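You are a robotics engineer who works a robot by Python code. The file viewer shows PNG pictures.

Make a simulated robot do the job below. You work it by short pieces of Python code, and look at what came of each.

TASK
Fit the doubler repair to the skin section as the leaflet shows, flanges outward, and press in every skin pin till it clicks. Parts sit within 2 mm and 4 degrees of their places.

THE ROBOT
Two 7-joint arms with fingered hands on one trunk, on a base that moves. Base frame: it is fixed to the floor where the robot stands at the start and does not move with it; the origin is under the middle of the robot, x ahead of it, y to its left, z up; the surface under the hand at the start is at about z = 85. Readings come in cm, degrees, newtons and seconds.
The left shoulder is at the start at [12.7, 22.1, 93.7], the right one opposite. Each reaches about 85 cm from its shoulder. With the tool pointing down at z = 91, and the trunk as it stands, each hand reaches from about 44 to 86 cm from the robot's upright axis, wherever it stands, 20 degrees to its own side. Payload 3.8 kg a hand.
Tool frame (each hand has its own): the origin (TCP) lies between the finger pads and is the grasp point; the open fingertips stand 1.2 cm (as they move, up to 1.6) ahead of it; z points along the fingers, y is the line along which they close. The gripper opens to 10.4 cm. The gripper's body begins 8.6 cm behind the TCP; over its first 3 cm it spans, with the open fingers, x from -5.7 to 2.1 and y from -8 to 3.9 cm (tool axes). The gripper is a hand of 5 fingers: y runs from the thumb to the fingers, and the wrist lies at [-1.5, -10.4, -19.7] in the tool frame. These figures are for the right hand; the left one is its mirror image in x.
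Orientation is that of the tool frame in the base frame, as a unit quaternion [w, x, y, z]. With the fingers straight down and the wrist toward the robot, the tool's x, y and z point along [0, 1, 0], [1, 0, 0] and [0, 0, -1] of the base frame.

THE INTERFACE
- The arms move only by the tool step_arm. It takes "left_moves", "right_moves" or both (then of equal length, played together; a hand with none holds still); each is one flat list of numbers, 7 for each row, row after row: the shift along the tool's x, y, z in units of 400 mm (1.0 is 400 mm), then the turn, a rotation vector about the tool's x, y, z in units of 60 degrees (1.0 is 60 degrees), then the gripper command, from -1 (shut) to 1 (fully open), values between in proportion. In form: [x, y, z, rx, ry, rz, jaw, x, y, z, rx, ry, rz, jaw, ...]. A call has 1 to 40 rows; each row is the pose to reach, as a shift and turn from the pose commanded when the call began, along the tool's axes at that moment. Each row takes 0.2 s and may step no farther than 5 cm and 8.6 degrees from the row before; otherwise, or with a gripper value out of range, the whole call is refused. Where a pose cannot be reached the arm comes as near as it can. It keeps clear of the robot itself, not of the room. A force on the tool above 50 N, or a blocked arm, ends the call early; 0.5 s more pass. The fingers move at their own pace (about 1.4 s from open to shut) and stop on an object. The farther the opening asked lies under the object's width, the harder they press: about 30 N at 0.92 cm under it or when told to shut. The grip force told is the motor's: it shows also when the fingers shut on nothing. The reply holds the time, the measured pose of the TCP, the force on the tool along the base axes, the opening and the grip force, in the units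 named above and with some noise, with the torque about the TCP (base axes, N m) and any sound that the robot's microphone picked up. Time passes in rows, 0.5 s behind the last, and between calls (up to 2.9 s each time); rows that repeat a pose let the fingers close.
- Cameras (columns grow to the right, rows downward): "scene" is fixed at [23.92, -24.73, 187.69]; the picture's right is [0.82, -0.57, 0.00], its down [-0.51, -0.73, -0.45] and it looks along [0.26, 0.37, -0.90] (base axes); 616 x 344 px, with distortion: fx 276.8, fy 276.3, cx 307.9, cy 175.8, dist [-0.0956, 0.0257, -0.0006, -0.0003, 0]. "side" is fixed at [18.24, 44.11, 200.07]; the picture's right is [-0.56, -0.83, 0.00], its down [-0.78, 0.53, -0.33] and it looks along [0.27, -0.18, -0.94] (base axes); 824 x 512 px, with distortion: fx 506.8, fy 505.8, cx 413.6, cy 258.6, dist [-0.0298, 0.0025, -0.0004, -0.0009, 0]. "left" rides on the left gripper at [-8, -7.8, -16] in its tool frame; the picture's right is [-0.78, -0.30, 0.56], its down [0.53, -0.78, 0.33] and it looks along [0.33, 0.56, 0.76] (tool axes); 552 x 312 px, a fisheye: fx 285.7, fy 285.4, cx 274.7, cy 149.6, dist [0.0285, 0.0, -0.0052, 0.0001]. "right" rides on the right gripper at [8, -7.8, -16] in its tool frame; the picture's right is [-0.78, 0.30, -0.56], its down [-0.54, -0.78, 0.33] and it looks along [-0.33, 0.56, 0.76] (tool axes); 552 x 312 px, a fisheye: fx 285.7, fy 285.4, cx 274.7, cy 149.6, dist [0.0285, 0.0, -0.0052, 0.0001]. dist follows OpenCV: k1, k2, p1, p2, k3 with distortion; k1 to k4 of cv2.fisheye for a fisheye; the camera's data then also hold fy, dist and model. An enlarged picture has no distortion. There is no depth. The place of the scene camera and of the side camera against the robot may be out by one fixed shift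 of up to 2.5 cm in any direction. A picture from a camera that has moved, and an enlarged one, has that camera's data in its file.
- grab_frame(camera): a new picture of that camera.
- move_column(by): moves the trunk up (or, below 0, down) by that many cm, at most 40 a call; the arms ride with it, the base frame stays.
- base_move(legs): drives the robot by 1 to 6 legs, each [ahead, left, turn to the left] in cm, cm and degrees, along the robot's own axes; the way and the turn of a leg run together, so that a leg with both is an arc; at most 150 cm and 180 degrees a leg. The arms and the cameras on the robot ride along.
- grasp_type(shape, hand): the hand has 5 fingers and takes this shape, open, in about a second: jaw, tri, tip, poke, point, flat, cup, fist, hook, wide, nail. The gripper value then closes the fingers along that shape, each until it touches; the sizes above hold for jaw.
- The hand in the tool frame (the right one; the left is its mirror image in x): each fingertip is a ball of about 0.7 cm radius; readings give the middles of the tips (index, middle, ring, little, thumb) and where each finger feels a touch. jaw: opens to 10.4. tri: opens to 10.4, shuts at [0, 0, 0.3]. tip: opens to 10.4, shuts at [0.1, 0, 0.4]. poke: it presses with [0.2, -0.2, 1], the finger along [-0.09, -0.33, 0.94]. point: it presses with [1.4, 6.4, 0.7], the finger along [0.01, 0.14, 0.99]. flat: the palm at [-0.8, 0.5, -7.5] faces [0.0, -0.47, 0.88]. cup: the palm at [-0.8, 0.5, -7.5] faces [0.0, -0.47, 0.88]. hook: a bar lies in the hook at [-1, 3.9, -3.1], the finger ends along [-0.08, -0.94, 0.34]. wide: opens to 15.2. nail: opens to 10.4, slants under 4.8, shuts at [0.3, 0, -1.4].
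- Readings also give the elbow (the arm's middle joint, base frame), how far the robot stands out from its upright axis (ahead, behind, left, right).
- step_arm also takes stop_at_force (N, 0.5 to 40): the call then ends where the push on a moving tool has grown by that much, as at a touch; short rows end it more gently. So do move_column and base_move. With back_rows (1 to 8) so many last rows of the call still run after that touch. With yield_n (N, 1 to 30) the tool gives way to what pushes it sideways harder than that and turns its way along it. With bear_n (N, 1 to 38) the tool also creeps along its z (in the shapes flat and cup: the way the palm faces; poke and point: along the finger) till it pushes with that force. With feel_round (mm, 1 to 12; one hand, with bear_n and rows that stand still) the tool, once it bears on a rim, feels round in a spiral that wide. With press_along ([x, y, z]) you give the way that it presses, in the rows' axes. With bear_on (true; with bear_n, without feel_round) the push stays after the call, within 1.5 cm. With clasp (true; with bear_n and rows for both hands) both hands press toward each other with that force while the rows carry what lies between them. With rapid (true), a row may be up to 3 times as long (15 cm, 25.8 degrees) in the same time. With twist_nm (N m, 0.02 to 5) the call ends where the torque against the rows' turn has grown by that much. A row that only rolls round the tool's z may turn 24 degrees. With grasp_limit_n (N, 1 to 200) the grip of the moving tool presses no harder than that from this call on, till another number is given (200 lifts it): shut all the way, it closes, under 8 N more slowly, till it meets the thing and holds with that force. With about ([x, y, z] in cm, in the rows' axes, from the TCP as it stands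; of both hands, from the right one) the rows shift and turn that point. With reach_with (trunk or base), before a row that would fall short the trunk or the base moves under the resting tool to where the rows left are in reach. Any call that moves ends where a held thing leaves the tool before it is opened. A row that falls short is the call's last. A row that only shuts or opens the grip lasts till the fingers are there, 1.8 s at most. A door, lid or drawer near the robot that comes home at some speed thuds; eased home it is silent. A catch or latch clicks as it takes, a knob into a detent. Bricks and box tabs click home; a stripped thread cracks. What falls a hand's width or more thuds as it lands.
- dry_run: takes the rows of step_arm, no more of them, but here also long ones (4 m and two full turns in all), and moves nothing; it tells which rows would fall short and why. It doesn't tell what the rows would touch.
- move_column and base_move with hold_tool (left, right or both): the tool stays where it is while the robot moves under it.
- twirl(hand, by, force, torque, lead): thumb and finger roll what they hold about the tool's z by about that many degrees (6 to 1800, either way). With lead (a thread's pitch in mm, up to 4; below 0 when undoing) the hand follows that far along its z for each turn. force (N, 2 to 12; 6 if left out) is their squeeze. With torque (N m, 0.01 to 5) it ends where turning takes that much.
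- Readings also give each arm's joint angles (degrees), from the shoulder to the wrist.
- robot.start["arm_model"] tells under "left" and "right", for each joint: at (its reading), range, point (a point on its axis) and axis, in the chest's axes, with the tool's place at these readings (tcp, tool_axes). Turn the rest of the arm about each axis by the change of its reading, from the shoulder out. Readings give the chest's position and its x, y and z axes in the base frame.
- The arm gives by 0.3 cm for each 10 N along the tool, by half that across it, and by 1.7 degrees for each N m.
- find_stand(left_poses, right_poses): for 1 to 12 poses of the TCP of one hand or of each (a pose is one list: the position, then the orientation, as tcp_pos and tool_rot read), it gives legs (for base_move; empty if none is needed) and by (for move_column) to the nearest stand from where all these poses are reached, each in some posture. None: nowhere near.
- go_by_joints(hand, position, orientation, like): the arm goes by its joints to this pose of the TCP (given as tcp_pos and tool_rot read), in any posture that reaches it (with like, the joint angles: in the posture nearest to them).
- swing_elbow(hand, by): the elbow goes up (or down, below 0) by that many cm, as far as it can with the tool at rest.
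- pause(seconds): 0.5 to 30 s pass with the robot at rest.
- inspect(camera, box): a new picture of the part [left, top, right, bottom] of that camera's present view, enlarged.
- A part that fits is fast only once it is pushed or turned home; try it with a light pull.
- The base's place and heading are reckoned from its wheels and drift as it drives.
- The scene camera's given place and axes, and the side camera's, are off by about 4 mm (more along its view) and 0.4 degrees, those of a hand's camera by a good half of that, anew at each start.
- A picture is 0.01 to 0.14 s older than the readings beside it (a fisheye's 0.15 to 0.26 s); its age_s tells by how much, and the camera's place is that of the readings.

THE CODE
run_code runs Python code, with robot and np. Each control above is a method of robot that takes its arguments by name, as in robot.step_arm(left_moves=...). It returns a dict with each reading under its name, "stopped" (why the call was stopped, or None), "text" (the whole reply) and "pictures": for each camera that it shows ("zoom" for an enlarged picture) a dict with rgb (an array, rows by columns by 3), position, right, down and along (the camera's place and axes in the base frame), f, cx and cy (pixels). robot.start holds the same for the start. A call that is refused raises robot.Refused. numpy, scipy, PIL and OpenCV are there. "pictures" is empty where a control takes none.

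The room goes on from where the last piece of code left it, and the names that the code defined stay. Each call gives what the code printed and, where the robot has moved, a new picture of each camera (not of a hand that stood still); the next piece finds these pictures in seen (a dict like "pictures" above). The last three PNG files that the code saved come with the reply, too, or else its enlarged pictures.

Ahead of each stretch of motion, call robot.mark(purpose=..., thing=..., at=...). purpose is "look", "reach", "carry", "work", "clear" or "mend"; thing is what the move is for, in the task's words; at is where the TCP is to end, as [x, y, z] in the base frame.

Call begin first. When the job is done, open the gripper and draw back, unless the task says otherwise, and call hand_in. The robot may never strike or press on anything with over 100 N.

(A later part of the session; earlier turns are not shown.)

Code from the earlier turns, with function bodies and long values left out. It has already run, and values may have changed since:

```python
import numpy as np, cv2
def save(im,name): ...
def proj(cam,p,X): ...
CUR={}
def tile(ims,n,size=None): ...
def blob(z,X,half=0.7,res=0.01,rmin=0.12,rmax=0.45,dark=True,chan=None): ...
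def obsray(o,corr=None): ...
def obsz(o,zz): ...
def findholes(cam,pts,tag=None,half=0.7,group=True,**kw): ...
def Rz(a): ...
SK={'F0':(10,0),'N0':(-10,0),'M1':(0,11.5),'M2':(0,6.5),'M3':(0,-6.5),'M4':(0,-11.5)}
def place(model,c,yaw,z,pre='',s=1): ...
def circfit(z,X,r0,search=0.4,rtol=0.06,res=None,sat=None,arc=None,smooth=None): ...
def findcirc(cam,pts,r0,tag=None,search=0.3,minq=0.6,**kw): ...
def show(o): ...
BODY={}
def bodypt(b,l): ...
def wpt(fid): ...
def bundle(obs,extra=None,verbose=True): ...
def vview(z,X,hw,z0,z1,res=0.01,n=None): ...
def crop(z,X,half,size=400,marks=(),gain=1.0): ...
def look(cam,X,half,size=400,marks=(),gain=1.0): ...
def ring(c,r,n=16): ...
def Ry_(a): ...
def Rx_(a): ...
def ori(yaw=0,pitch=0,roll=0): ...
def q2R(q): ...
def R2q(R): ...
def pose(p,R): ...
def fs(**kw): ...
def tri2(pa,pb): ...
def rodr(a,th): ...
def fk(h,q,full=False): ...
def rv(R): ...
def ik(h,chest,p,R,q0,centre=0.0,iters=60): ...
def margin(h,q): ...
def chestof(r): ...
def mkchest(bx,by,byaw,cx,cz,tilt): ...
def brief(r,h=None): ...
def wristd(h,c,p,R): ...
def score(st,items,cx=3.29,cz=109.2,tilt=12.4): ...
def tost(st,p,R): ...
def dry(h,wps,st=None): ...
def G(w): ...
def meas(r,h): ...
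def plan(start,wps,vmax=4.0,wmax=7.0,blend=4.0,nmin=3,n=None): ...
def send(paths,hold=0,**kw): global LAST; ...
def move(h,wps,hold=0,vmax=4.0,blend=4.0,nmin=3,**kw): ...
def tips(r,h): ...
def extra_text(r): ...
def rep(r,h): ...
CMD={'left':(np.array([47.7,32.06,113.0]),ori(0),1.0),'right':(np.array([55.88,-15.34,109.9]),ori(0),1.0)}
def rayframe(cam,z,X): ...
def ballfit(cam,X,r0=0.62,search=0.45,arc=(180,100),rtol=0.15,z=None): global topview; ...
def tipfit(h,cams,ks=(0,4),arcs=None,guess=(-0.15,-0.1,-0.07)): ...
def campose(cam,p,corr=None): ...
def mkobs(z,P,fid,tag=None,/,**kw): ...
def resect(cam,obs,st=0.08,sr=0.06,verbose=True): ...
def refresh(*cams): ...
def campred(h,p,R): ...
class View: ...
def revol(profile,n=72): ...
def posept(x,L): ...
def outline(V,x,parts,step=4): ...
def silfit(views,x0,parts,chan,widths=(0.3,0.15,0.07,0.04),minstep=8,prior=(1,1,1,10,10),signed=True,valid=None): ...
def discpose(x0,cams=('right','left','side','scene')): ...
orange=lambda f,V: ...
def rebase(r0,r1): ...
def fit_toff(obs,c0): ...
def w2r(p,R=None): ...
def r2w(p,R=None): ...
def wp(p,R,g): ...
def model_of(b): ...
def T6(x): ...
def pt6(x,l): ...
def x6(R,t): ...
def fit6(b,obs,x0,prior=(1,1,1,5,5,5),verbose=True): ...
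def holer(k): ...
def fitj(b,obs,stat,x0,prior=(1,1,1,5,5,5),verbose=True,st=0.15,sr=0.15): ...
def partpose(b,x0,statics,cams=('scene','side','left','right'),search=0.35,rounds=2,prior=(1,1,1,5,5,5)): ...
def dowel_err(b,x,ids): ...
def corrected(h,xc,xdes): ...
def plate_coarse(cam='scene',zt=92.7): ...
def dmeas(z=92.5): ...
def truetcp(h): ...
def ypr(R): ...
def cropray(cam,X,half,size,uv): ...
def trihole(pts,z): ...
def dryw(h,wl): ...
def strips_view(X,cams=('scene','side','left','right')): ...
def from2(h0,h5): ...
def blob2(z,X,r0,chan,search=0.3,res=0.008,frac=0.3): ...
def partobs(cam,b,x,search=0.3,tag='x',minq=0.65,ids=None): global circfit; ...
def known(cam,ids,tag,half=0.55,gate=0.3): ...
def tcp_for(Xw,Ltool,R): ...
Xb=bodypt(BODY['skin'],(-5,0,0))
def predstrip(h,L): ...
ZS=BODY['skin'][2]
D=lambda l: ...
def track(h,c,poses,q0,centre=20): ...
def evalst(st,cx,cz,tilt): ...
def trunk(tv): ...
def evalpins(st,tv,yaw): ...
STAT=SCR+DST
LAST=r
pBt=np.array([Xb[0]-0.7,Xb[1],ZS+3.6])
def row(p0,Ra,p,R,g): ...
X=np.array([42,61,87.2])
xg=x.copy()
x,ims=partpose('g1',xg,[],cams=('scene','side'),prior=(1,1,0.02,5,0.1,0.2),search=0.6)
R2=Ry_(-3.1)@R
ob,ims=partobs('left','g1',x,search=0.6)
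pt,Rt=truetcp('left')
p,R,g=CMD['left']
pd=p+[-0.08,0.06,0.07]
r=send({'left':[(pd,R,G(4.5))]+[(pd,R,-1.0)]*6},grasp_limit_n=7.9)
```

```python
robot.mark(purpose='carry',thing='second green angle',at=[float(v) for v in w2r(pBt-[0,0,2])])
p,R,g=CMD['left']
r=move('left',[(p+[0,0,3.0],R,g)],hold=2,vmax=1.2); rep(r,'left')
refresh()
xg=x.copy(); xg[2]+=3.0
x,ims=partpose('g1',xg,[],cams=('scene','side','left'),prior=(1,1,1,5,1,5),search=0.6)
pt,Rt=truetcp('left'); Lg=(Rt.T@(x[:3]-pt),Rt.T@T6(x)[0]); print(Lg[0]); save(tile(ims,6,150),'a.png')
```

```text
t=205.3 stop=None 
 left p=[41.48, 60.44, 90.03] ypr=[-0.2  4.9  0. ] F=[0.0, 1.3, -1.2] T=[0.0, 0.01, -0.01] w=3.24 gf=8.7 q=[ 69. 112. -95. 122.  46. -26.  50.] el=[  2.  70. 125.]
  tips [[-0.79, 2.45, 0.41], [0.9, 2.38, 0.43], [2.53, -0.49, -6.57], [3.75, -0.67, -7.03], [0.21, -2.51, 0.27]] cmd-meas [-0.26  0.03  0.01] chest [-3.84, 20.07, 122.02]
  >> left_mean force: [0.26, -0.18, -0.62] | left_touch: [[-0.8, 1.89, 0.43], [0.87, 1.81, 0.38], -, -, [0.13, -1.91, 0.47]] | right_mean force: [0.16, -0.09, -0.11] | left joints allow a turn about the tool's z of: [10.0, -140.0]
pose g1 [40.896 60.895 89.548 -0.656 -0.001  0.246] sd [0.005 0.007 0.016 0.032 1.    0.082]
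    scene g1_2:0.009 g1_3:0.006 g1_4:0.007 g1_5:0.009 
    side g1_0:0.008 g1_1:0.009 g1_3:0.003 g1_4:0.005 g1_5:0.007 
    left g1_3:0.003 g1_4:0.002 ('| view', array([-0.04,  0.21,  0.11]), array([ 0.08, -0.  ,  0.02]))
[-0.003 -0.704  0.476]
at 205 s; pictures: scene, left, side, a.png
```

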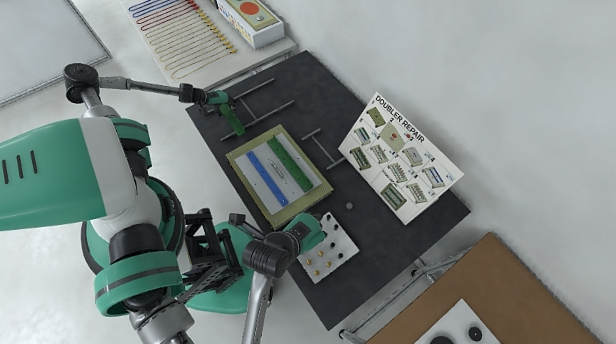

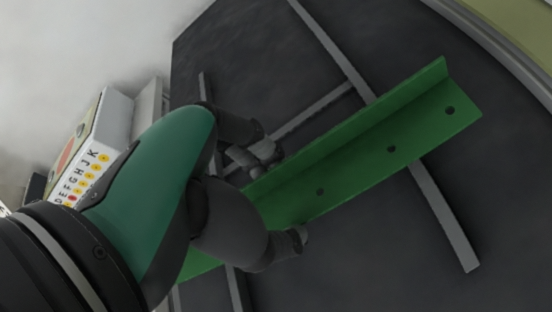

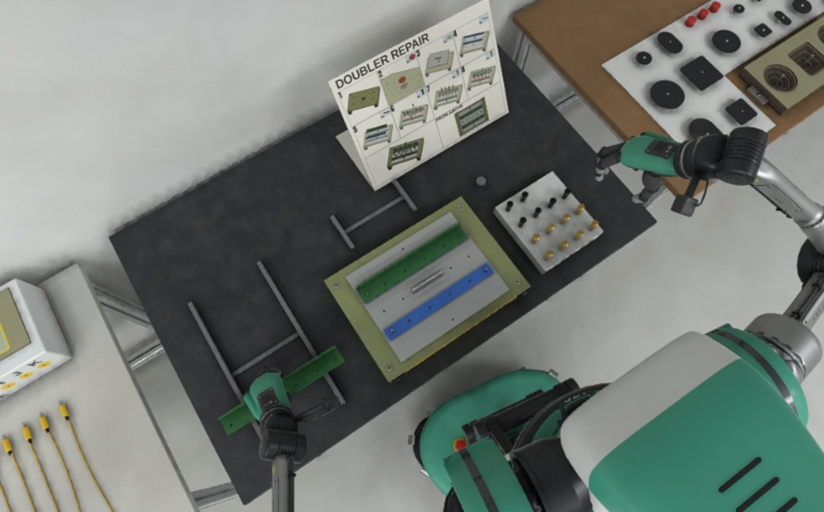

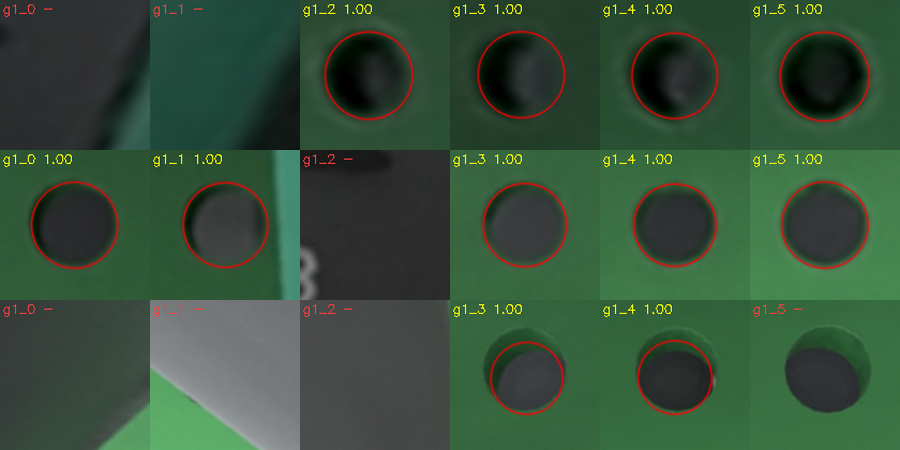

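```python
p,R,g=CMD['left']; Rp=R.copy()
wl=[(p+[1.5,-0.8,2.5],Rz(-3)@Rp,g),(np.array([47.5,52.5,95.5]),Rz(-25)@Rp,g)]
r=move('left',wl,hold=2,vmax=2.6); rep(r,'left')
refresh()
xg=predstrip('left',Lg); print(xg)
x,ims=partpose('g1',xg,[],cams=('scene','side','left'),prior=(1,1,1,5,1,5),search=0.7)
pt,Rt=truetcp('left'); print(Rt.T@(x[:3]-pt)); save(tile(ims,6,150),'a.png')
save(tile([look('left',pt,5,600),look('scene',pt,5,600)],2),'b.png')
```

```text
t=207.2 stop=None 
 left p=[47.45, 52.74, 95.51] ypr=[-25.2   5.3  -0.1] F=[-0.2, -0.4, -1.7] T=[-0.01, 0.0, 0.04] w=3.24 gf=8.1 q=[ 64. 101. -76. 115.  88. -31.   1.] el=[  7.  70. 124.]
  tips [[-0.79, 2.45, 0.41], [0.9, 2.38, 0.43], [2.53, -0.49, -6.57], [3.75, -0.67, -7.03], [0.21, -2.51, 0.27]] cmd-meas [ 0.05 -0.24 -0.01] chest [-3.85, 20.06, 122.02]
  >> left_mean force: [0.21, 0.0, -0.99] | left_touch: [[-0.79, 1.94, 0.39], [0.87, 1.87, 0.44], -, -, [0.15, -1.9, 0.37]] | right_mean force: [-0.65, 0.23, 0.1] | left joints allow a turn about the tool's z of: [170.0, 0.0]
[ 47.095  52.911  95.078 -25.81   -0.331  -0.022]
pose g1 [ 46.976  53.297  95.025 -25.899  -0.331  -0.149] sd [0.007 0.007 0.016 0.036 1.    0.079]
    scene g1_2:0.013 g1_3:0.020 g1_4:0.002 g1_5:0.005 
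    side g1_0:0.016 g1_3:0.014 g1_4:0.011 g1_5:0.009 
    left g1_3:0.004 g1_4:0.009 g1_5:0.006 ('| view', array([-0.11,  0.35, -0.05]), array([0.12, 0.03, 0.03]))
[-0.005 -0.701  0.477]
at 207 s; pictures: scene, left, side, a.png, b.png
```

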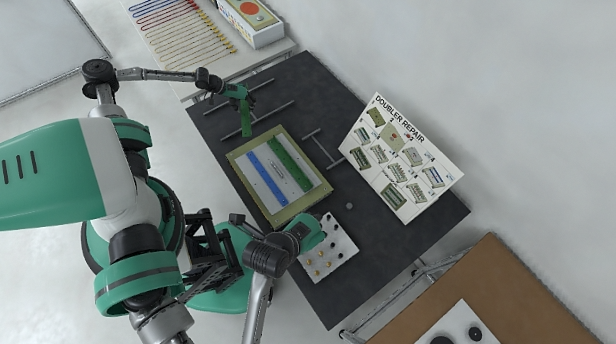

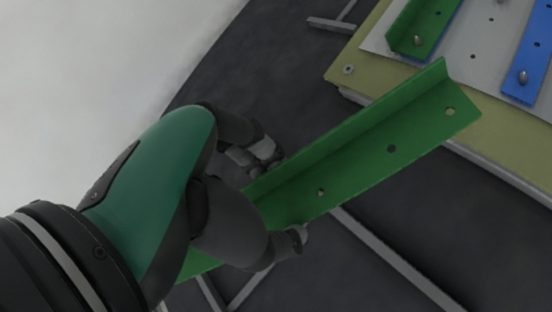

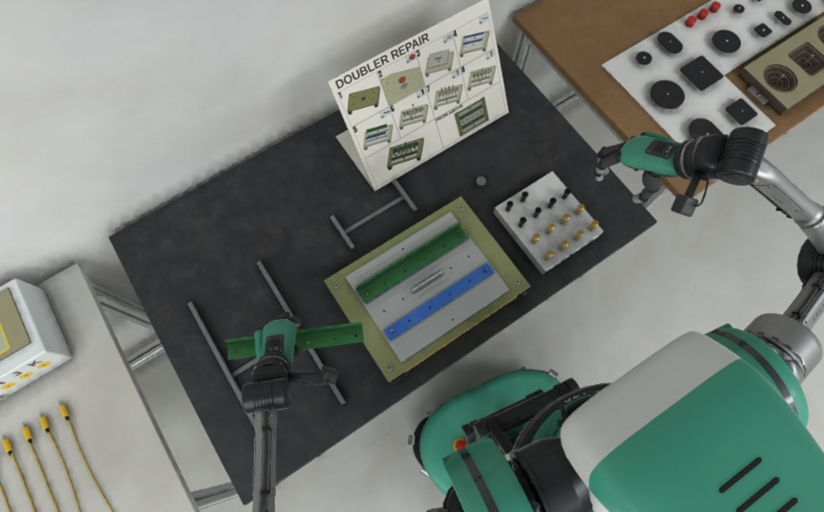

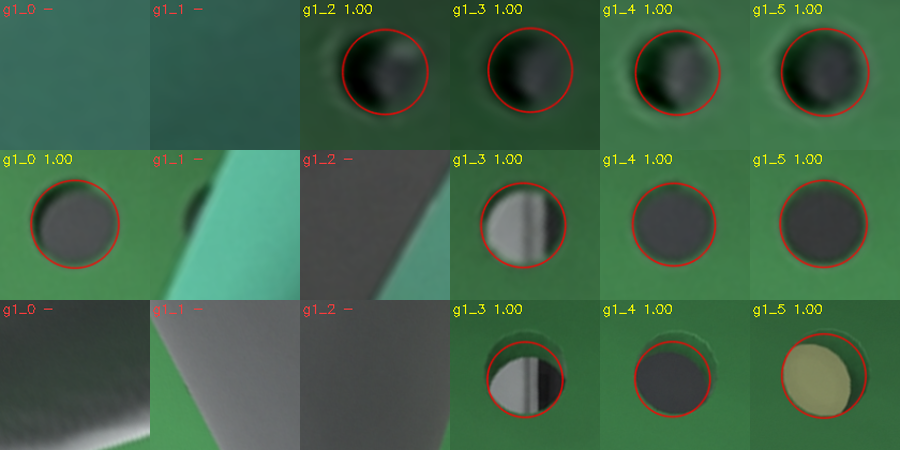

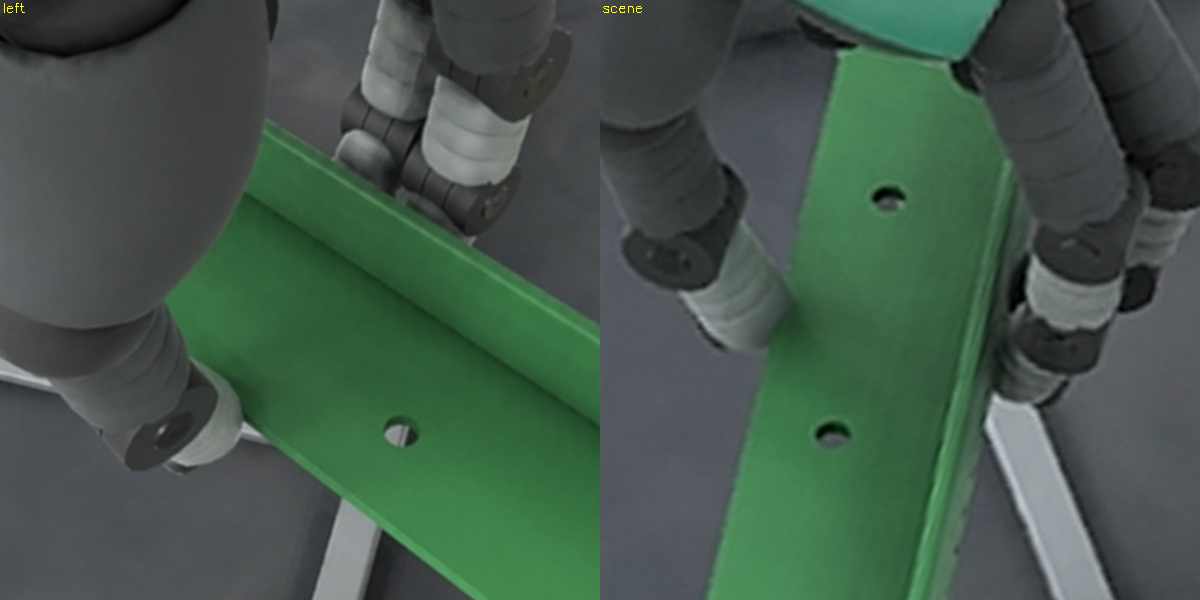

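```python
prof=np.array([[-1.4,0],[2.1,0],[2.1,1.9],[2.4,1.9],[2.4,-0.3],[-1.4,-0.3]])
ims=[]
for pitch in(0,3.5):
    xx=x.copy(); xx[4]=pitch; P=pt6(xx,np.c_[prof[:,0],np.full(6,-14.),prof[:,1]])
    for c in('left','scene','side'): ims.append(look(c,P.mean(0),3,450,marks=[P]))
save(tile(ims,3),'a.png')
```

```text
at 207 s; pictures: a.png
```

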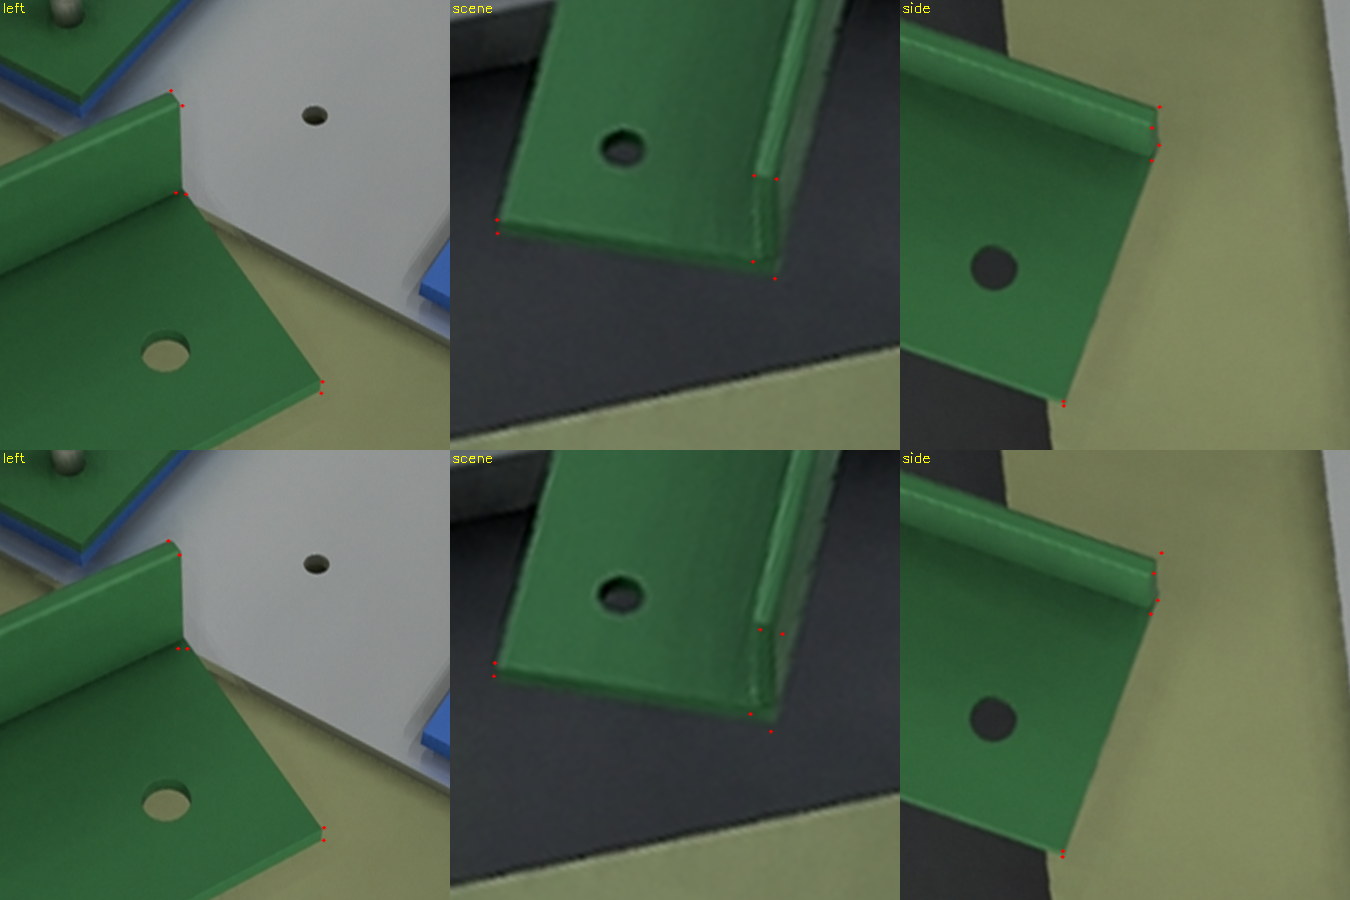

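```python
x[4]=-1.2
pt,Rt=truetcp('left'); Lg=(Rt.T@(x[:3]-pt),Rt.T@T6(x)[0])
xdes=np.r_[Xb[:2],ZS+3.5,0.09-180,0,0]
w_h=corrected('left',x,xdes); print(w_h[0],ypr(w_h[1]))
p,R,g=CMD['left']; Rf=w_h[1]
wl=[(np.array([48.5,44,97.0]),Rz(115)@Rf,g),(np.array([46,33,97.3]),Rz(68)@Rf,g),(np.array([41.5,25,96.8]),Rz(24)@Rf,g),(w_h[0]+[0.3,0.2,1.8],Rz(2)@Rf,g),w_h]
c=chestof(LAST); q=np.array(LAST['left_joint angles'])
for p_,R_,_g in wl+[(w_h[0]-[0,0,2.2],Rf,g)]:
    q,err,pts=ik('left',c,p_,R_,q,centre=20); print(q.round(),round(err,2),margin('left',q).min().round(1),pts[3].round(),pts[5].round())
pl=plan(CMD['left'],wl,vmax=3.5,wmax=6.5); print(len(pl),dryw('left',pl+[(w_h[0]-[0,0,2.2],Rf,g),(w_h[0]-[0,0,2.2],Rz(-4)@Rf,g)])[0])
```

```text
[37.54  22.897 93.909] [-179.179    3.903    0.184]
[ 53.  83. -56. 103. 112. -53. -46.] 0.0 41.3 [ 15.  68. 119.] [ 45.  55. 116.]
[ 62.  57. -55.  90. 112. -84. -74.] 0.0 30.8 [ 24.  61. 114.] [ 52.  43. 116.]
[  81.   39.  -81.   82.  120.  -98. -100.] 0.0 17.1 [ 30.  53. 117.] [ 53.  29. 116.]
[  86.   33.  -90.   85.  121. -102. -113.] 0.0 13.2 [ 32.  50. 118.] [ 50.  22. 115.]
[  84.   32.  -91.   84.  119. -101. -115.] 0.0 13.7 [ 32.  49. 117.] [ 49.  22. 113.]
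[  82.   31.  -91.   83.  117. -100. -116.] 0.0 14.8 [ 32.  49. 116.] [ 49.  22. 111.]
27 every row is in reach
at 207 s; pictures: scene, side
```

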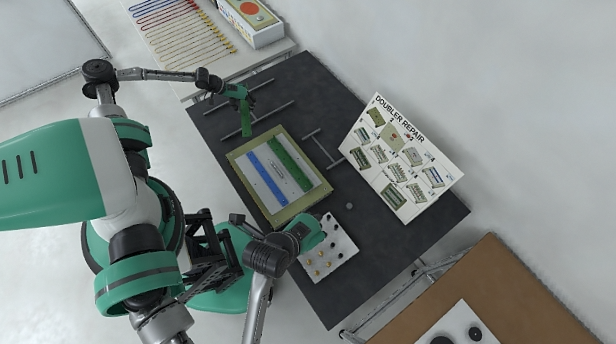

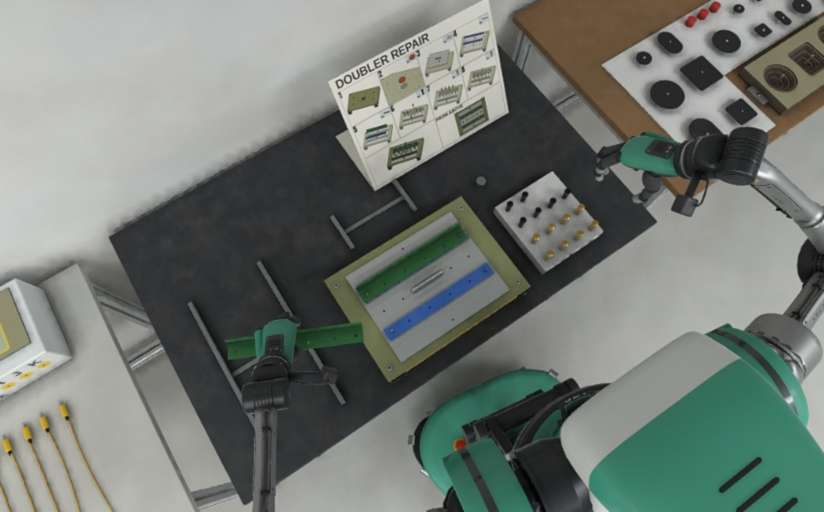

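```python
Rd,td=T6(xdes); Rtd=Rd@Lg[1].T; ptd=td-Rtd@Lg[0]; w_h=wp(ptd-[0,0.25,0],Rtd,g); print(w_h[0],ypr(w_h[1])); Rf=w_h[1]
wl=[(np.array([48.5,44,97.0]),Rz(115)@Rf,g),(np.array([46,33,97.3]),Rz(68)@Rf,g),(np.array([41.5,25,96.8]),Rz(24)@Rf,g),(w_h[0]+[0.3,0.2,1.8],Rz(2)@Rf,g),w_h]
pl=plan(CMD['left'],wl,vmax=3.5,wmax=6.5)
robot.mark(purpose='carry',thing='second green angle',at=[float(v) for v in w_h[0]-[0,0,2.2]])
r=send({'left':pl},hold=2); rep(r,'left')
refresh()
x,ims=partpose('g1',xdes,STAT,prior=(1,1,1,5,0.5,5),search=0.6)
dowel_err('g1',x,{'g1_0':'B5','g1_5':'B0'})
save(tile(ims,6,150),'a.png')
```

```text
[37.866 22.237 93.981] [-179.378    4.048    0.221]
t=213.1 stop=None 
 left p=[38.08, 22.2, 93.89] ypr=[-179.1    4.1    0.1] F=[-0.2, 0.5, -1.4] T=[0.0, 0.0, 0.01] w=3.44 gf=7.6 q=[  78.   30.  -81.   82.  113. -106. -113.] el=[ 32.  48. 115.]
  tips [[-0.79, 2.45, 0.41], [0.96, 2.4, 0.29], [2.54, -0.4, -6.42], [3.68, -0.51, -7.0], [0.21, -2.51, 0.27]] cmd-meas [-0.21  0.04  0.09] chest [-3.85, 20.04, 122.08]
  >> left_mean force: [0.26, -0.26, -1.26] | left_touch: [[-0.77, 1.91, 0.47], [0.97, 1.88, 0.34], -, -, [0.14, -1.84, 0.29]] | right_mean force: [-0.06, 0.28, 0.14] | left joints allow a turn about the tool's z of: [70.0, -260.0]
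pose g1 [  38.652   22.537   93.474 -179.441   -0.       1.723] sd [0.005 0.005 0.013 0.03  0.5   0.064]
    scene g1_0:0.020 g1_1:0.003 g1_5:0.005 
    side g1_0:0.006 g1_3:0.011 g1_4:0.013 g1_5:0.007 
    left g1_3:0.019 g1_4:0.005 g1_5:0.012 d_M1:0.010 d_M3:0.006 ('| view', array([-0.18,  0.14, -0.04]), array([ 0.13,  0.15, -0.05]))
    right g1_0:0.091 g1_1:0.071 g1_2:0.088 g1_5:0.012 scFR:0.029 scNR:0.014 d_N0:0.043 d_M3:0.014 d_M4:0.005 ('| view', array([ 0.07,  0.33, -0.11]), array([ 0.11,  0.  , -0.03]))
   g1_0 hole-dowel [-0.1   0.07  3.89]
   g1_5 hole-dowel [-0.31  0.06  3.14]
at 213 s; pictures: scene, left, side, a.png
```

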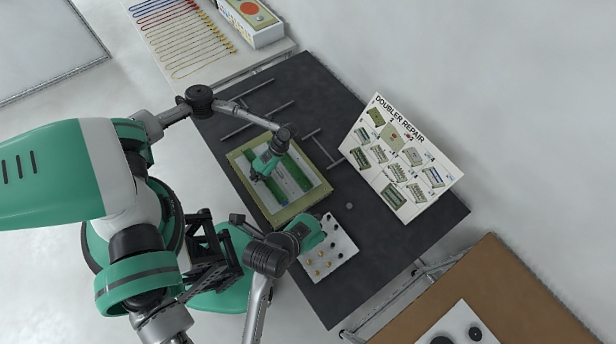

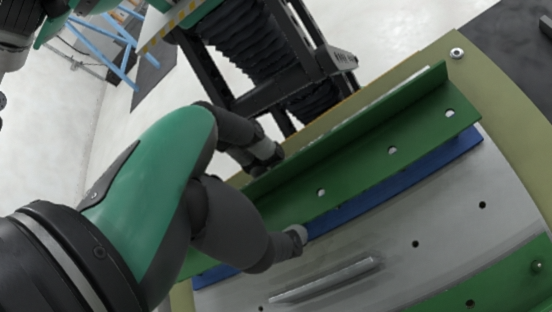

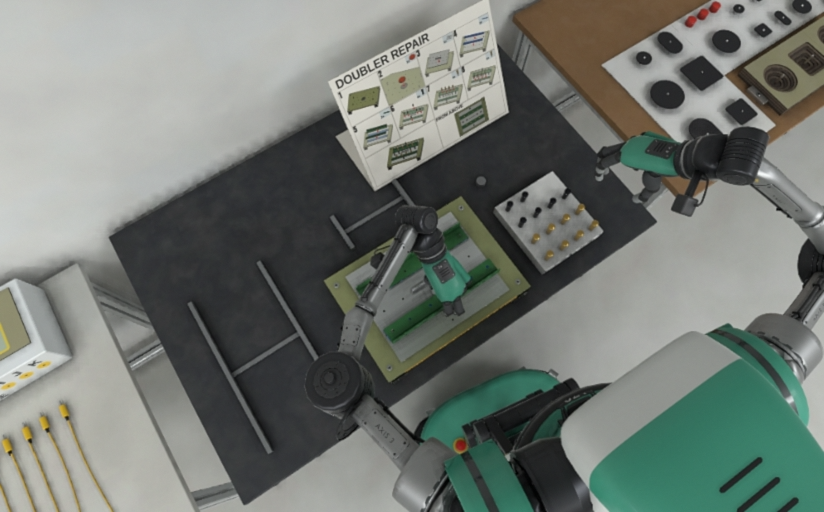

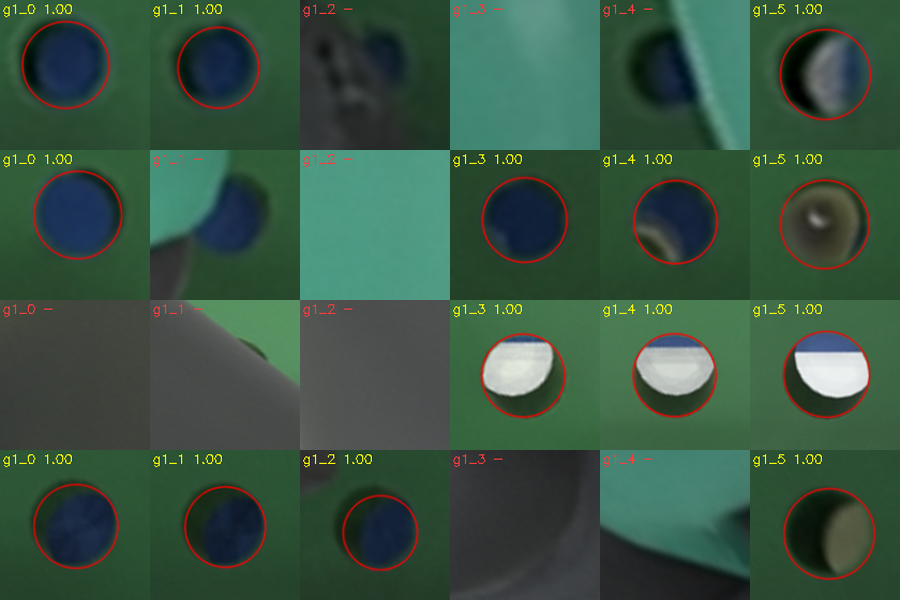

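```python
xdes=np.r_[Xb[:2],ZS+2.65,0.09-180,0,0]
w=corrected('left',x,xdes); print(w[0]-CMD['left'][0],ypr(w[1]))
r=move('left',[w],hold=2,vmax=1.0,nmin=3); rep(r,'left')
refresh()
x,ims=partpose('g1',xdes,STAT,prior=(1,1,1,5,0.5,5),search=0.3)
dowel_err('g1',x,{'g1_0':'B5','g1_5':'B0'})
save(tile([look(c,D('B5')+[0,0,2.2],1.8,400) for c in('scene','right','side')]+[look(c,D('B0')+[0,0,2.2],1.8,400) for c in('scene','left','side')],3),'a.png')
```

```text
[ 0.202 -0.08  -0.878] [-179.725    4.036   -1.506]
t=214.2 stop=None 
 left p=[38.34, 22.2, 92.88] ypr=[-179.5    4.1   -1.4] F=[0.2, -0.4, -1.1] T=[0.0, -0.02, 0.02] w=3.44 gf=8.0 q=[  77.   28.  -82.   80.  112. -107. -113.] el=[ 32.  48. 114.]
  tips [[-0.79, 2.45, 0.41], [0.96, 2.4, 0.29], [2.54, -0.4, -6.42], [3.68, -0.51, -7.0], [0.21, -2.51, 0.27]] cmd-meas [-0.27 -0.04  0.22] chest [-3.85, 20.05, 122.08]
  >> left_mean force: [-0.32, -0.06, -1.23] | left_touch: [[-0.76, 1.91, 0.35], [0.92, 1.88, 0.36], -, -, [0.12, -1.87, 0.34]] | right_mean force: [0.16, 0.28, 0.55] | left joints allow a turn about the tool's z of: [70.0, -260.0]
pose g1 [  38.881   22.516   92.468 -179.897    0.       0.304] sd [0.005 0.005 0.012 0.025 0.5   0.063]
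    scene g1_0:0.021 g1_1:0.009 g1_4:0.007 g1_5:0.016 
    side g1_0:0.009 g1_3:0.007 g1_4:0.006 g1_5:0.001 
    left g1_3:0.016 g1_4:0.004 g1_5:0.017 d_M1:0.004 d_M3:0.007 ('| view', array([-0.22,  0.16, -0.  ]), array([0.01, 0.02, 0.11]))
    right g1_0:0.012 g1_1:0.007 g1_5:0.015 scFR:0.002 scNR:0.012 d_M3:0.014 d_M4:0.010 ('| view', array([ 0.05,  0.46, -0.06]), array([-0.1 , -0.04,  0.05]))
   g1_0 hole-dowel [0.03 0.05 2.58]
   g1_5 hole-dowel [0.02 0.05 2.45]
at 214 s; pictures: scene, left, side, a.png
```

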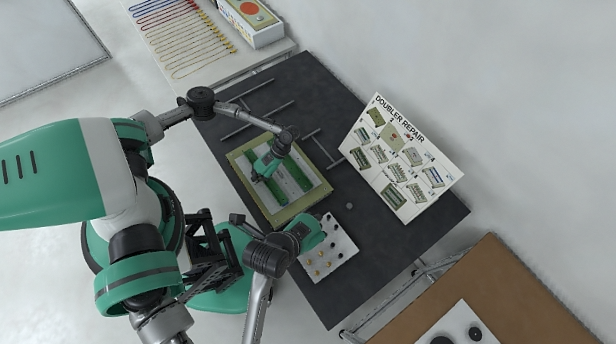

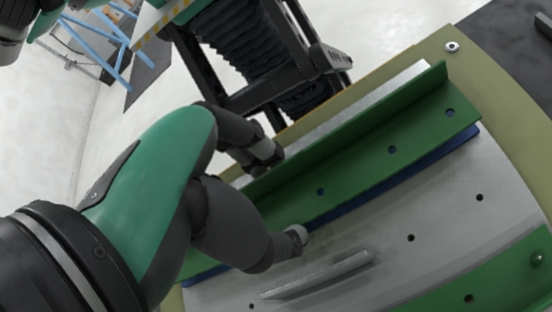

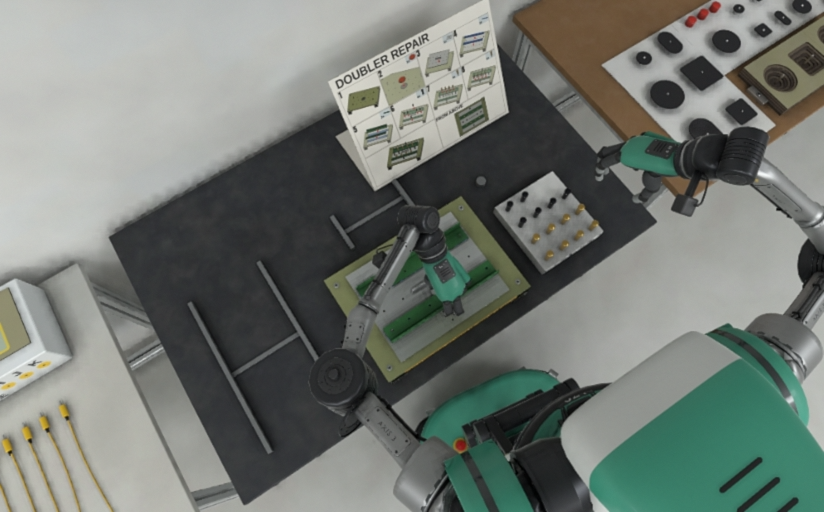

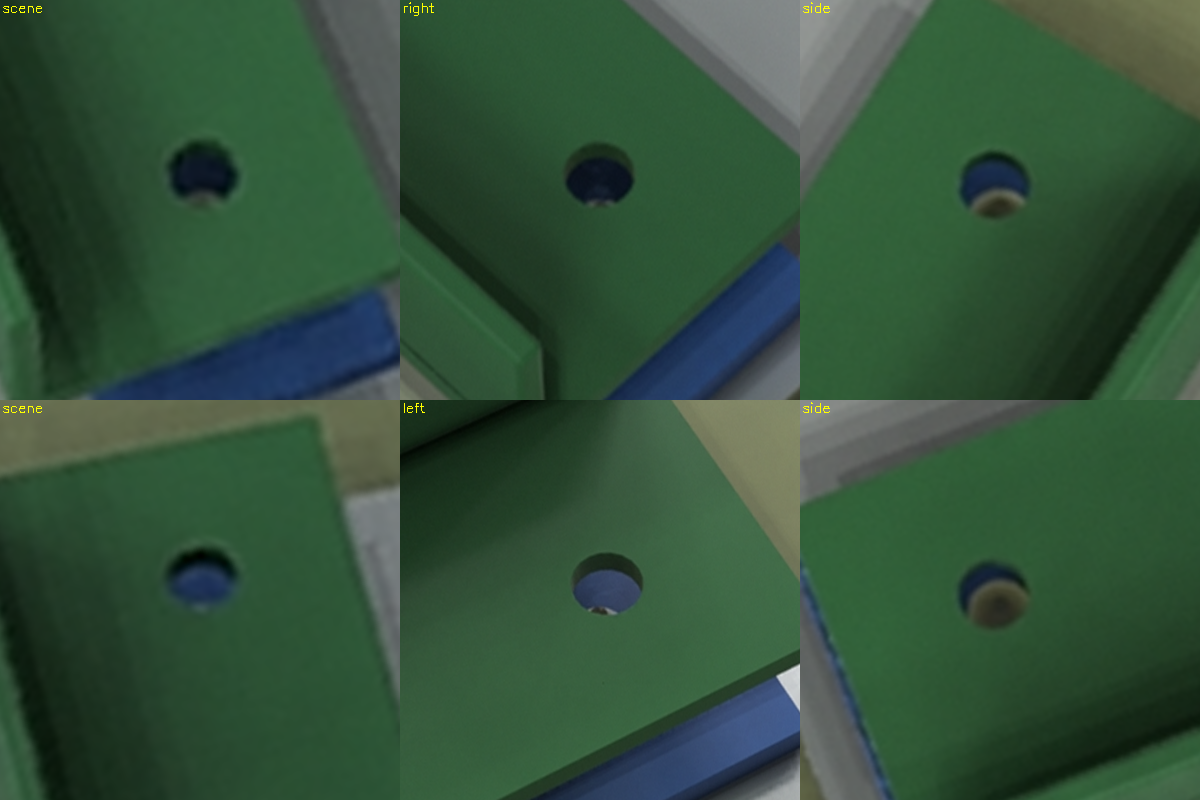

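```python
p,R,g=CMD['left']; d=np.array([-0.02,-0.05,0])
r=send({'left':[(p+d+[0,0,-dz],R,g) for dz in(0.1,0.35,0.6,0.8,1.0,1.15,1.28)]},hold=1,stop_at_force=3); rep(r,'left')
refresh()
ims=[look(c,D('B5')+[0,0,1.6],1.8,400) for c in('right','side')]+[look(c,D('B0')+[0,0,1.6],1.8,400) for c in('left','side')]
save(tile(ims,4),'a.png')
xg=np.r_[Xb[:2],ZS+1.3,0.09-180,0,0]
x,ims=partpose('g1',xg,STAT,prior=(1,1,1,5,0.5,5),search=0.3)
dowel_err('g1',x,{'g1_0':'B5','g1_5':'B0'})
```

```text
t=216.0 stop=None 
 left p=[38.28, 22.05, 91.68] ypr=[-179.4    4.    -1.4] F=[-0.3, 0.0, -0.9] T=[0.0, -0.06, 0.0] w=3.44 gf=8.0 q=[  76.   28.  -83.   79.  111. -106. -114.] el=[ 31.  47. 114.]
  tips [[-0.79, 2.45, 0.41], [0.96, 2.4, 0.29], [2.54, -0.4, -6.42], [3.68, -0.51, -7.0], [0.21, -2.51, 0.27]] cmd-meas [-0.23  0.06  0.14] chest [-3.88, 20.04, 122.08]
  >> left_touch: [[-0.78, 1.9, 0.42], [0.92, 1.89, 0.3], -, -, [-0.03, -1.98, 0.33]] | left joints allow a turn about the tool's z of: [70.0, -260.0]
pose g1 [  38.866   22.44    91.288 -179.877    0.       0.336] sd [0.007 0.007 0.018 0.055 0.5   0.132]
    scene g1_1:0.039 g1_4:0.015 
    side g1_3:0.018 g1_4:0.015 
    left g1_3:0.012 g1_4:0.012 d_M1:0.010 d_M2:0.007 d_M3:0.009 ('| view', array([-0.26,  0.19,  0.11]), array([-0.05,  0.01,  0.15]))
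    right g1_1:0.009 scFR:0.013 scNR:0.012 d_F0:0.008 d_N0:0.005 d_M3:0.005 d_M4:0.005 ('| view', array([ 0.01,  0.36, -0.16]), array([ 0.04, -0.12,  0.02]))
   g1_0 hole-dowel [ 0.02 -0.03  1.41]
   g1_5 hole-dowel [ 0.   -0.03  1.26]
at 216 s; pictures: scene, left, side, a.png
```

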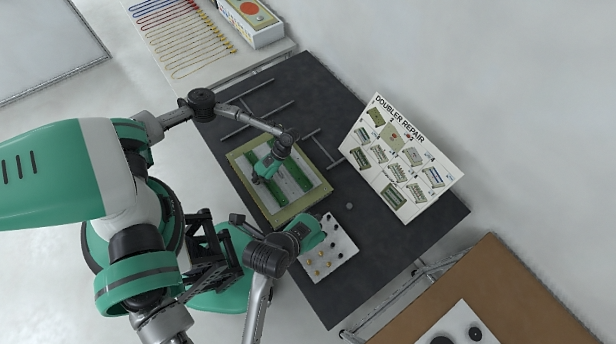

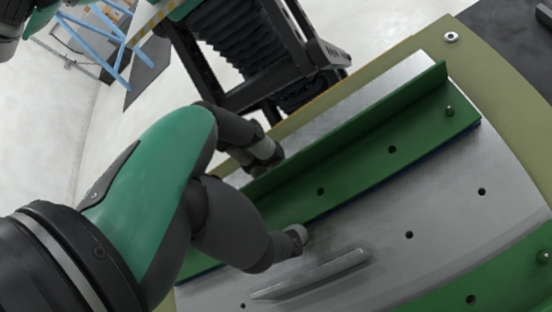

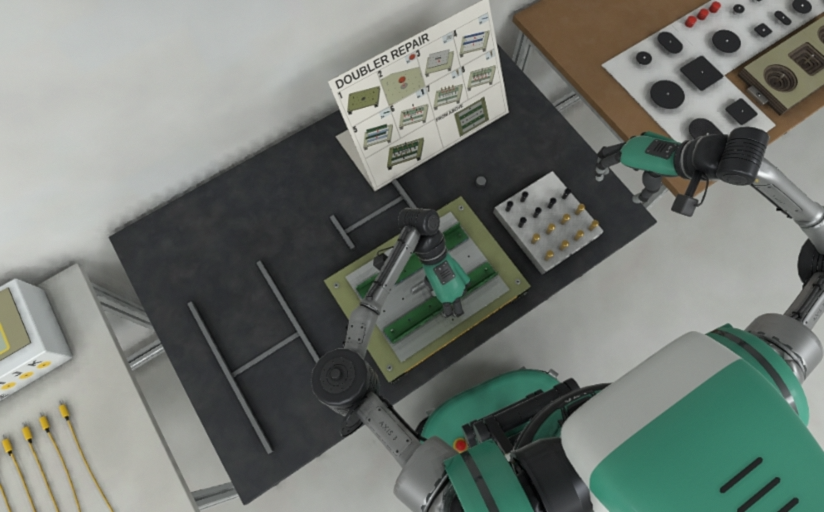

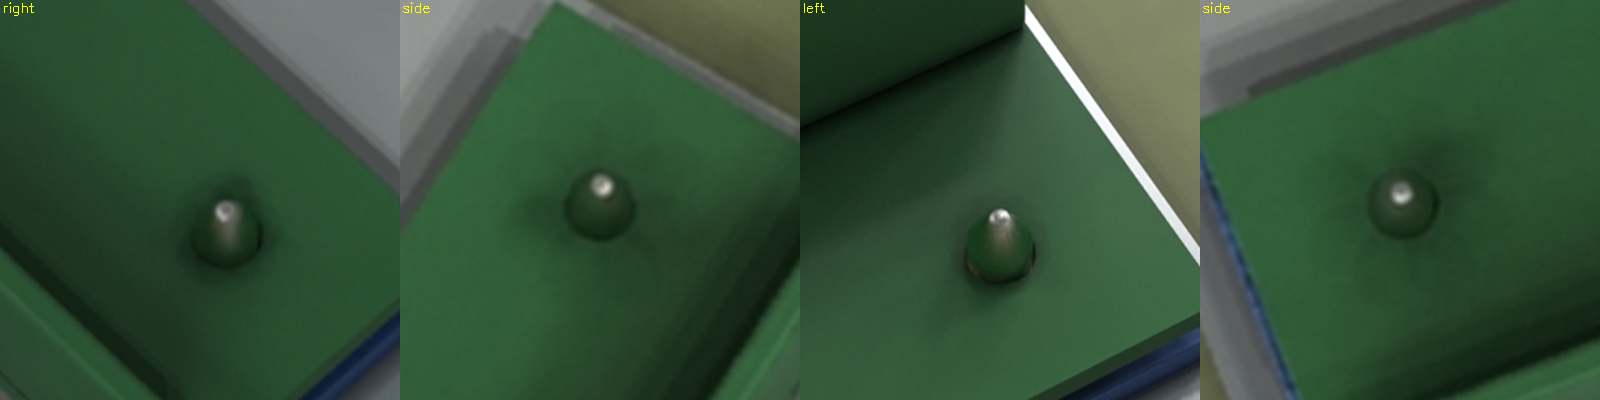

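```python
HOLE={k:bodypt(BODY['skin'],(v[0],v[1],0.3 if k[0] in 'FNM' else 0.99)) for k,v in SK.items() if k[0] in 'FNMAB' and k[1] in '01234' and k not in('A0','B0')}
print({k:v.round(2).tolist() for k,v in HOLE.items()})
ims=[]; c=chestof(LAST)
for P_,R_ in (([68,48,97],ori(-45)),([66,50,99],ori(-45,0,0)),([66,50,99],ori(-55,0,0)),([64,52,100],ori(-60,10,0))):
    cp=campred('left',P_,R_); im=CUR['left']['rgb'].copy()
    for k,X_ in HOLE.items():
        u=proj('left',cp,[X_,X_+[0,0,5]]).astype(int); cv2.line(im,tuple(u[0].tolist()),tuple(u[1].tolist()),(255,0,0),1); cv2.putText(im,k,tuple(u[0].tolist()),0,0.35,(255,255,0),1)
    ims.append(im); q,err,pts=ik('left',c,P_,R_,[53,83,-56,103,112,-53,-46],centre=20); print(cp['position'].round(),q.round(),round(err,2),margin('left',q).min().round(),pts[3].round())
save(tile(ims,2),'a.png')
```

```text
{'F0': [53.86, 22.49, 90.26], 'N0': [33.86, 22.46, 90.26], 'M1': [43.84, 33.98, 90.26], 'M2': [43.85, 28.98, 90.26], 'M3': [43.87, 15.98, 90.26], 'M4': [43.87, 10.98, 90.26], 'A1': [48.84, 30.58, 90.95], 'B1': [38.84, 30.57, 90.95], 'A2': [48.85, 25.18, 90.95], 'B2': [38.85, 25.17, 90.95], 'A3': [48.86, 19.78, 90.95], 'B3': [38.86, 19.77, 90.95], 'A4': [48.87, 14.38, 90.95], 'B4': [38.87, 14.37, 90.95]}
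[ 57.  48. 113.] [ 72.  43. -46.  42.  85. -69. -47.] 0.0 40.0 [ 29.  55. 115.]
[ 55.  50. 115.] [ 70.  50. -47.  51.  88. -70. -43.] 0.0 45.0 [ 27.  58. 115.]
[ 55.  52. 115.] [ 74.  45. -47.  41.  90. -77. -58.] 0.0 38.0 [ 29.  56. 116.]
[ 52.  57. 114.] [ 66.  50. -34.  45.  97. -79. -67.] 0.0 36.0 [ 26.  59. 114.]
at 216 s; pictures: a.png
```

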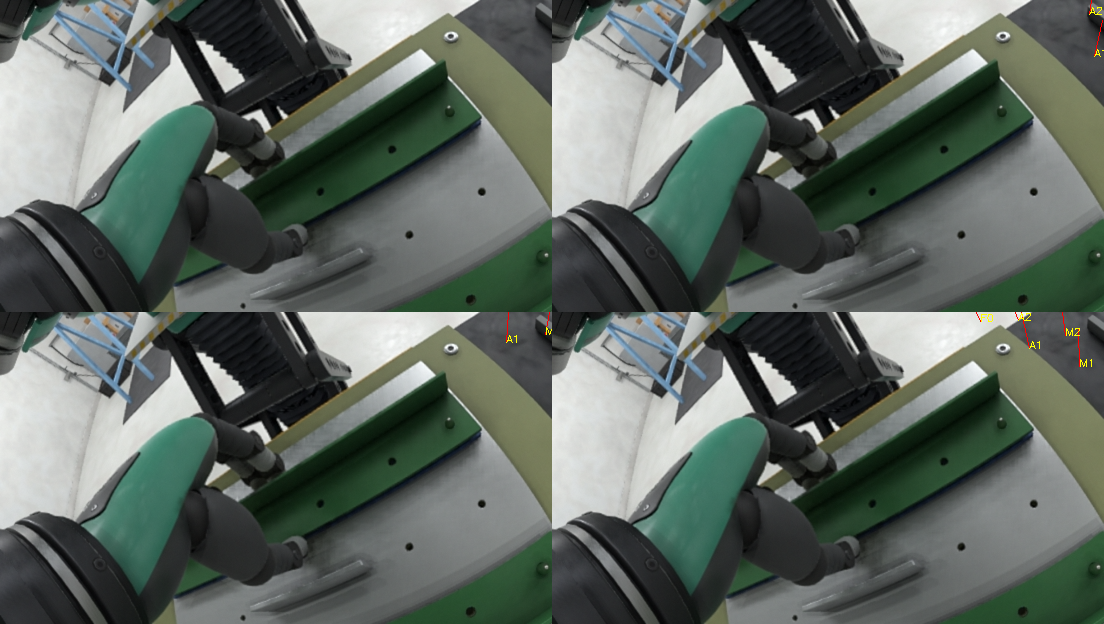

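```python
res=[]
allP=np.array([X_+[0,0,dz] for X_ in HOLE.values() for dz in(0,5)])
for yaw in range(-140,-50,10):
  for pitch in(0,10,20,30):
    for roll in(-20,-10,0,10):
      R_=ori(yaw,pitch,roll)
      for cam_ in([56,52,113],[58,48,115],[52,55,115],[60,52,118]):
        P_=np.array(cam_)-R_@[-8,-7.8,-16]
        u=proj('left',campred('left',P_,R_),allP)
        m=min(u[:,0].min()-318,552-u[:,0].max(),u[:,1].min(),312-u[:,1].max())
        if m>0: res.append((m,yaw,pitch,roll,cam_,P_))
res.sort(key=lambda t:-t[0]); print(len(res))
for t in res[:40]:
    q,err,pts=ik('left',c,t[5],ori(*t[1:4]),[62,57,-55,90,112,-84,-74],centre=20,iters=30)
    print(round(t[0]),t[1:5],t[5].round(),q.round(),round(err,2),margin('left',q).min().round())
```

```text
77
46 (-90, 30, 0, [52, 55, 115]) [ 60.  40. 105.] [ 70.  40. -33.  38. 114. -97. -84.] 0.0 18.0
46 (-80, 30, -10, [52, 55, 115]) [ 60.  41. 104.] [ 68.  40. -32.  37. 114. -96. -77.] 0.0 19.0
46 (-70, 30, -20, [52, 55, 115]) [ 59.  41. 104.] [ 66.  41. -29.  37. 114. -95. -68.] 0.0 20.0
45 (-80, 20, -20, [60, 52, 118]) [ 64.  39. 104.] [  91.   25.  -52.    2.  110. -106.  -82.] 5.22 0.0
44 (-120, 30, 10, [60, 52, 118]) [ 62.  35. 109.] [  95.   21.  -49.    2.  112. -115. -111.] 3.96 0.0
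40 (-110, 30, 0, [60, 52, 118]) [ 62.  35. 108.] [  94.   22.  -50.    2.  112. -115. -103.] 4.76 0.0
40 (-90, 20, -10, [60, 52, 118]) [ 65.  39. 105.] [  93.   24.  -53.    2.  108. -106.  -92.] 5.23 0.0
40 (-100, 30, -10, [60, 52, 118]) [ 62.  36. 107.] [  93.   23.  -50.    2.  113. -115.  -94.] 5.35 0.0
37 (-100, 30, 10, [52, 55, 115]) [ 60.  39. 106.] [ 70.  41. -32.  41. 115. -98. -91.] 0.0 17.0
37 (-120, 30, 10, [58, 48, 115]) [ 60.  31. 106.] [  91.   18.  -46.    2.  111. -114. -112.] 2.3 0.0
37 (-80, 30, -20, [56, 52, 113]) [ 61.  37. 102.] [  84.   25.  -43.    2.  112. -106.  -86.] 2.11 0.0
37 (-100, 30, 0, [56, 52, 113]) [ 61.  36. 103.] [  87.   23.  -43.    2.  109. -107. -104.] 1.76 0.0
36 (-90, 30, -20, [60, 52, 118]) [ 62.  36. 107.] [  91.   23.  -49.    2.  115. -114.  -85.] 5.49 0.0
36 (-90, 20, -10, [58, 48, 115]) [ 63.  35. 102.] [  89.   20.  -51.    2.  107. -102.  -92.] 2.82 0.0
35 (-90, 30, -10, [56, 52, 113]) [ 61.  37. 102.] [  86.   24.  -43.    2.  110. -106.  -95.] 2.05 0.0
34 (-110, 30, 0, [58, 48, 115]) [ 60.  31. 105.] [  90.   18.  -48.    2.  112. -112. -104.] 2.77 0.0
32 (-80, 20, -20, [58, 48, 115]) [ 62.  35. 101.] [  87.   21.  -50.    2.  109. -102.  -82.] 2.8 0.0
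32 (-110, 30, 10, [56, 52, 113]) [ 61.  35. 104.] [  88.   23.  -40.    2.  107. -109. -112.] 1.29 0.0
32 (-100, 30, -10, [58, 48, 115]) [ 60.  32. 104.] [  89.   19.  -48.    2.  113. -111.  -95.] 3.07 0.0
29 (-70, 20, -20, [52, 55, 115]) [ 59.  43. 101.] [ 68.  43. -38.  38. 112. -95. -67.] 0.0 20.0
27 (-90, 30, -20, [58, 48, 115]) [ 60.  32. 104.] [  87.   20.  -47.    2.  114. -110.  -86.] 3.16 0.0
26 (-90, 30, -10, [60, 52, 118]) [ 65.  37. 107.] [  92.   24.  -48.    2.  113. -108.  -90.] 5.36 0.0
25 (-100, 30, 0, [60, 52, 118]) [ 65.  36. 108.] [  93.   23.  -48.    2.  112. -109.  -99.] 5.18 0.0
25 (-80, 10, -20, [60, 52, 118]) [ 64.  42. 102.] [  92.   25.  -57.    2.  104. -106.  -82.] 5.12 0.0
25 (-80, 30, -20, [60, 52, 118]) [ 65.  37. 107.] [  91.   24.  -47.    2.  115. -107.  -81.] 5.32 0.0
23 (-70, 20, -20, [56, 52, 113]) [63. 40. 99.] [ 84.  26. -44.   2. 106. -97. -82.] 1.61 0.0
22 (-70, 10, -20, [60, 52, 118]) [ 66.  43. 102.] [ 91.  26. -55.   2. 104. -99. -76.] 4.69 0.0
22 (-80, 20, -10, [52, 55, 115]) [ 59.  43. 102.] [ 71.  43. -41.  38. 112. -96. -76.] 0.0 19.0
22 (-110, 30, 10, [52, 55, 115]) [ 57.  38. 106.] [  71.   40.  -37.   42.  119. -104.  -95.] 0.0 11.0
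21 (-110, 30, 10, [60, 52, 118]) [ 65.  35. 109.] [  95.   23.  -47.    2.  112. -110. -107.] 4.81 0.0
21 (-80, 10, -20, [58, 48, 115]) [62. 38. 99.] [  88.   21.  -55.    2.  104. -101.  -81.] 2.72 0.0
19 (-100, 20, 0, [60, 52, 118]) [ 66.  38. 106.] [  94.   23.  -52.    2.  106. -107. -102.] 4.94 0.0
18 (-80, 20, -20, [56, 52, 113]) [60. 39. 99.] [  85.   25.  -48.    2.  108. -104.  -86.] 2.03 0.0
17 (-70, 20, -10, [52, 55, 115]) [ 61.  44. 102.] [ 68.  45. -36.  41. 109. -89. -70.] 0.0 26.0
17 (-60, 20, -20, [52, 55, 115]) [ 60.  44. 101.] [ 64.  46. -33.  42. 110. -87. -60.] 0.0 28.0
17 (-90, 20, -20, [60, 52, 118]) [ 62.  39. 104.] [  92.   23.  -54.    2.  109. -113.  -86.] 5.41 0.0
17 (-100, 20, -10, [60, 52, 118]) [ 63.  38. 105.] [  93.   22.  -55.    2.  107. -113.  -97.] 5.25 0.0
15 (-90, 30, -10, [58, 48, 115]) [ 63.  33. 104.] [  88.   20.  -46.    2.  113. -104.  -92.] 2.93 0.0
14 (-130, 30, 10, [60, 52, 118]) [ 59.  34. 109.] [  92.   24.  -60.   10.  125. -115. -112.] 3.51 0.0
14 (-100, 20, 0, [58, 48, 115]) [ 64.  34. 103.] [  90.   19.  -50.    2.  106. -102. -102.] 2.54 0.0
at 216 s; pictures: none, as the robot has not moved
```

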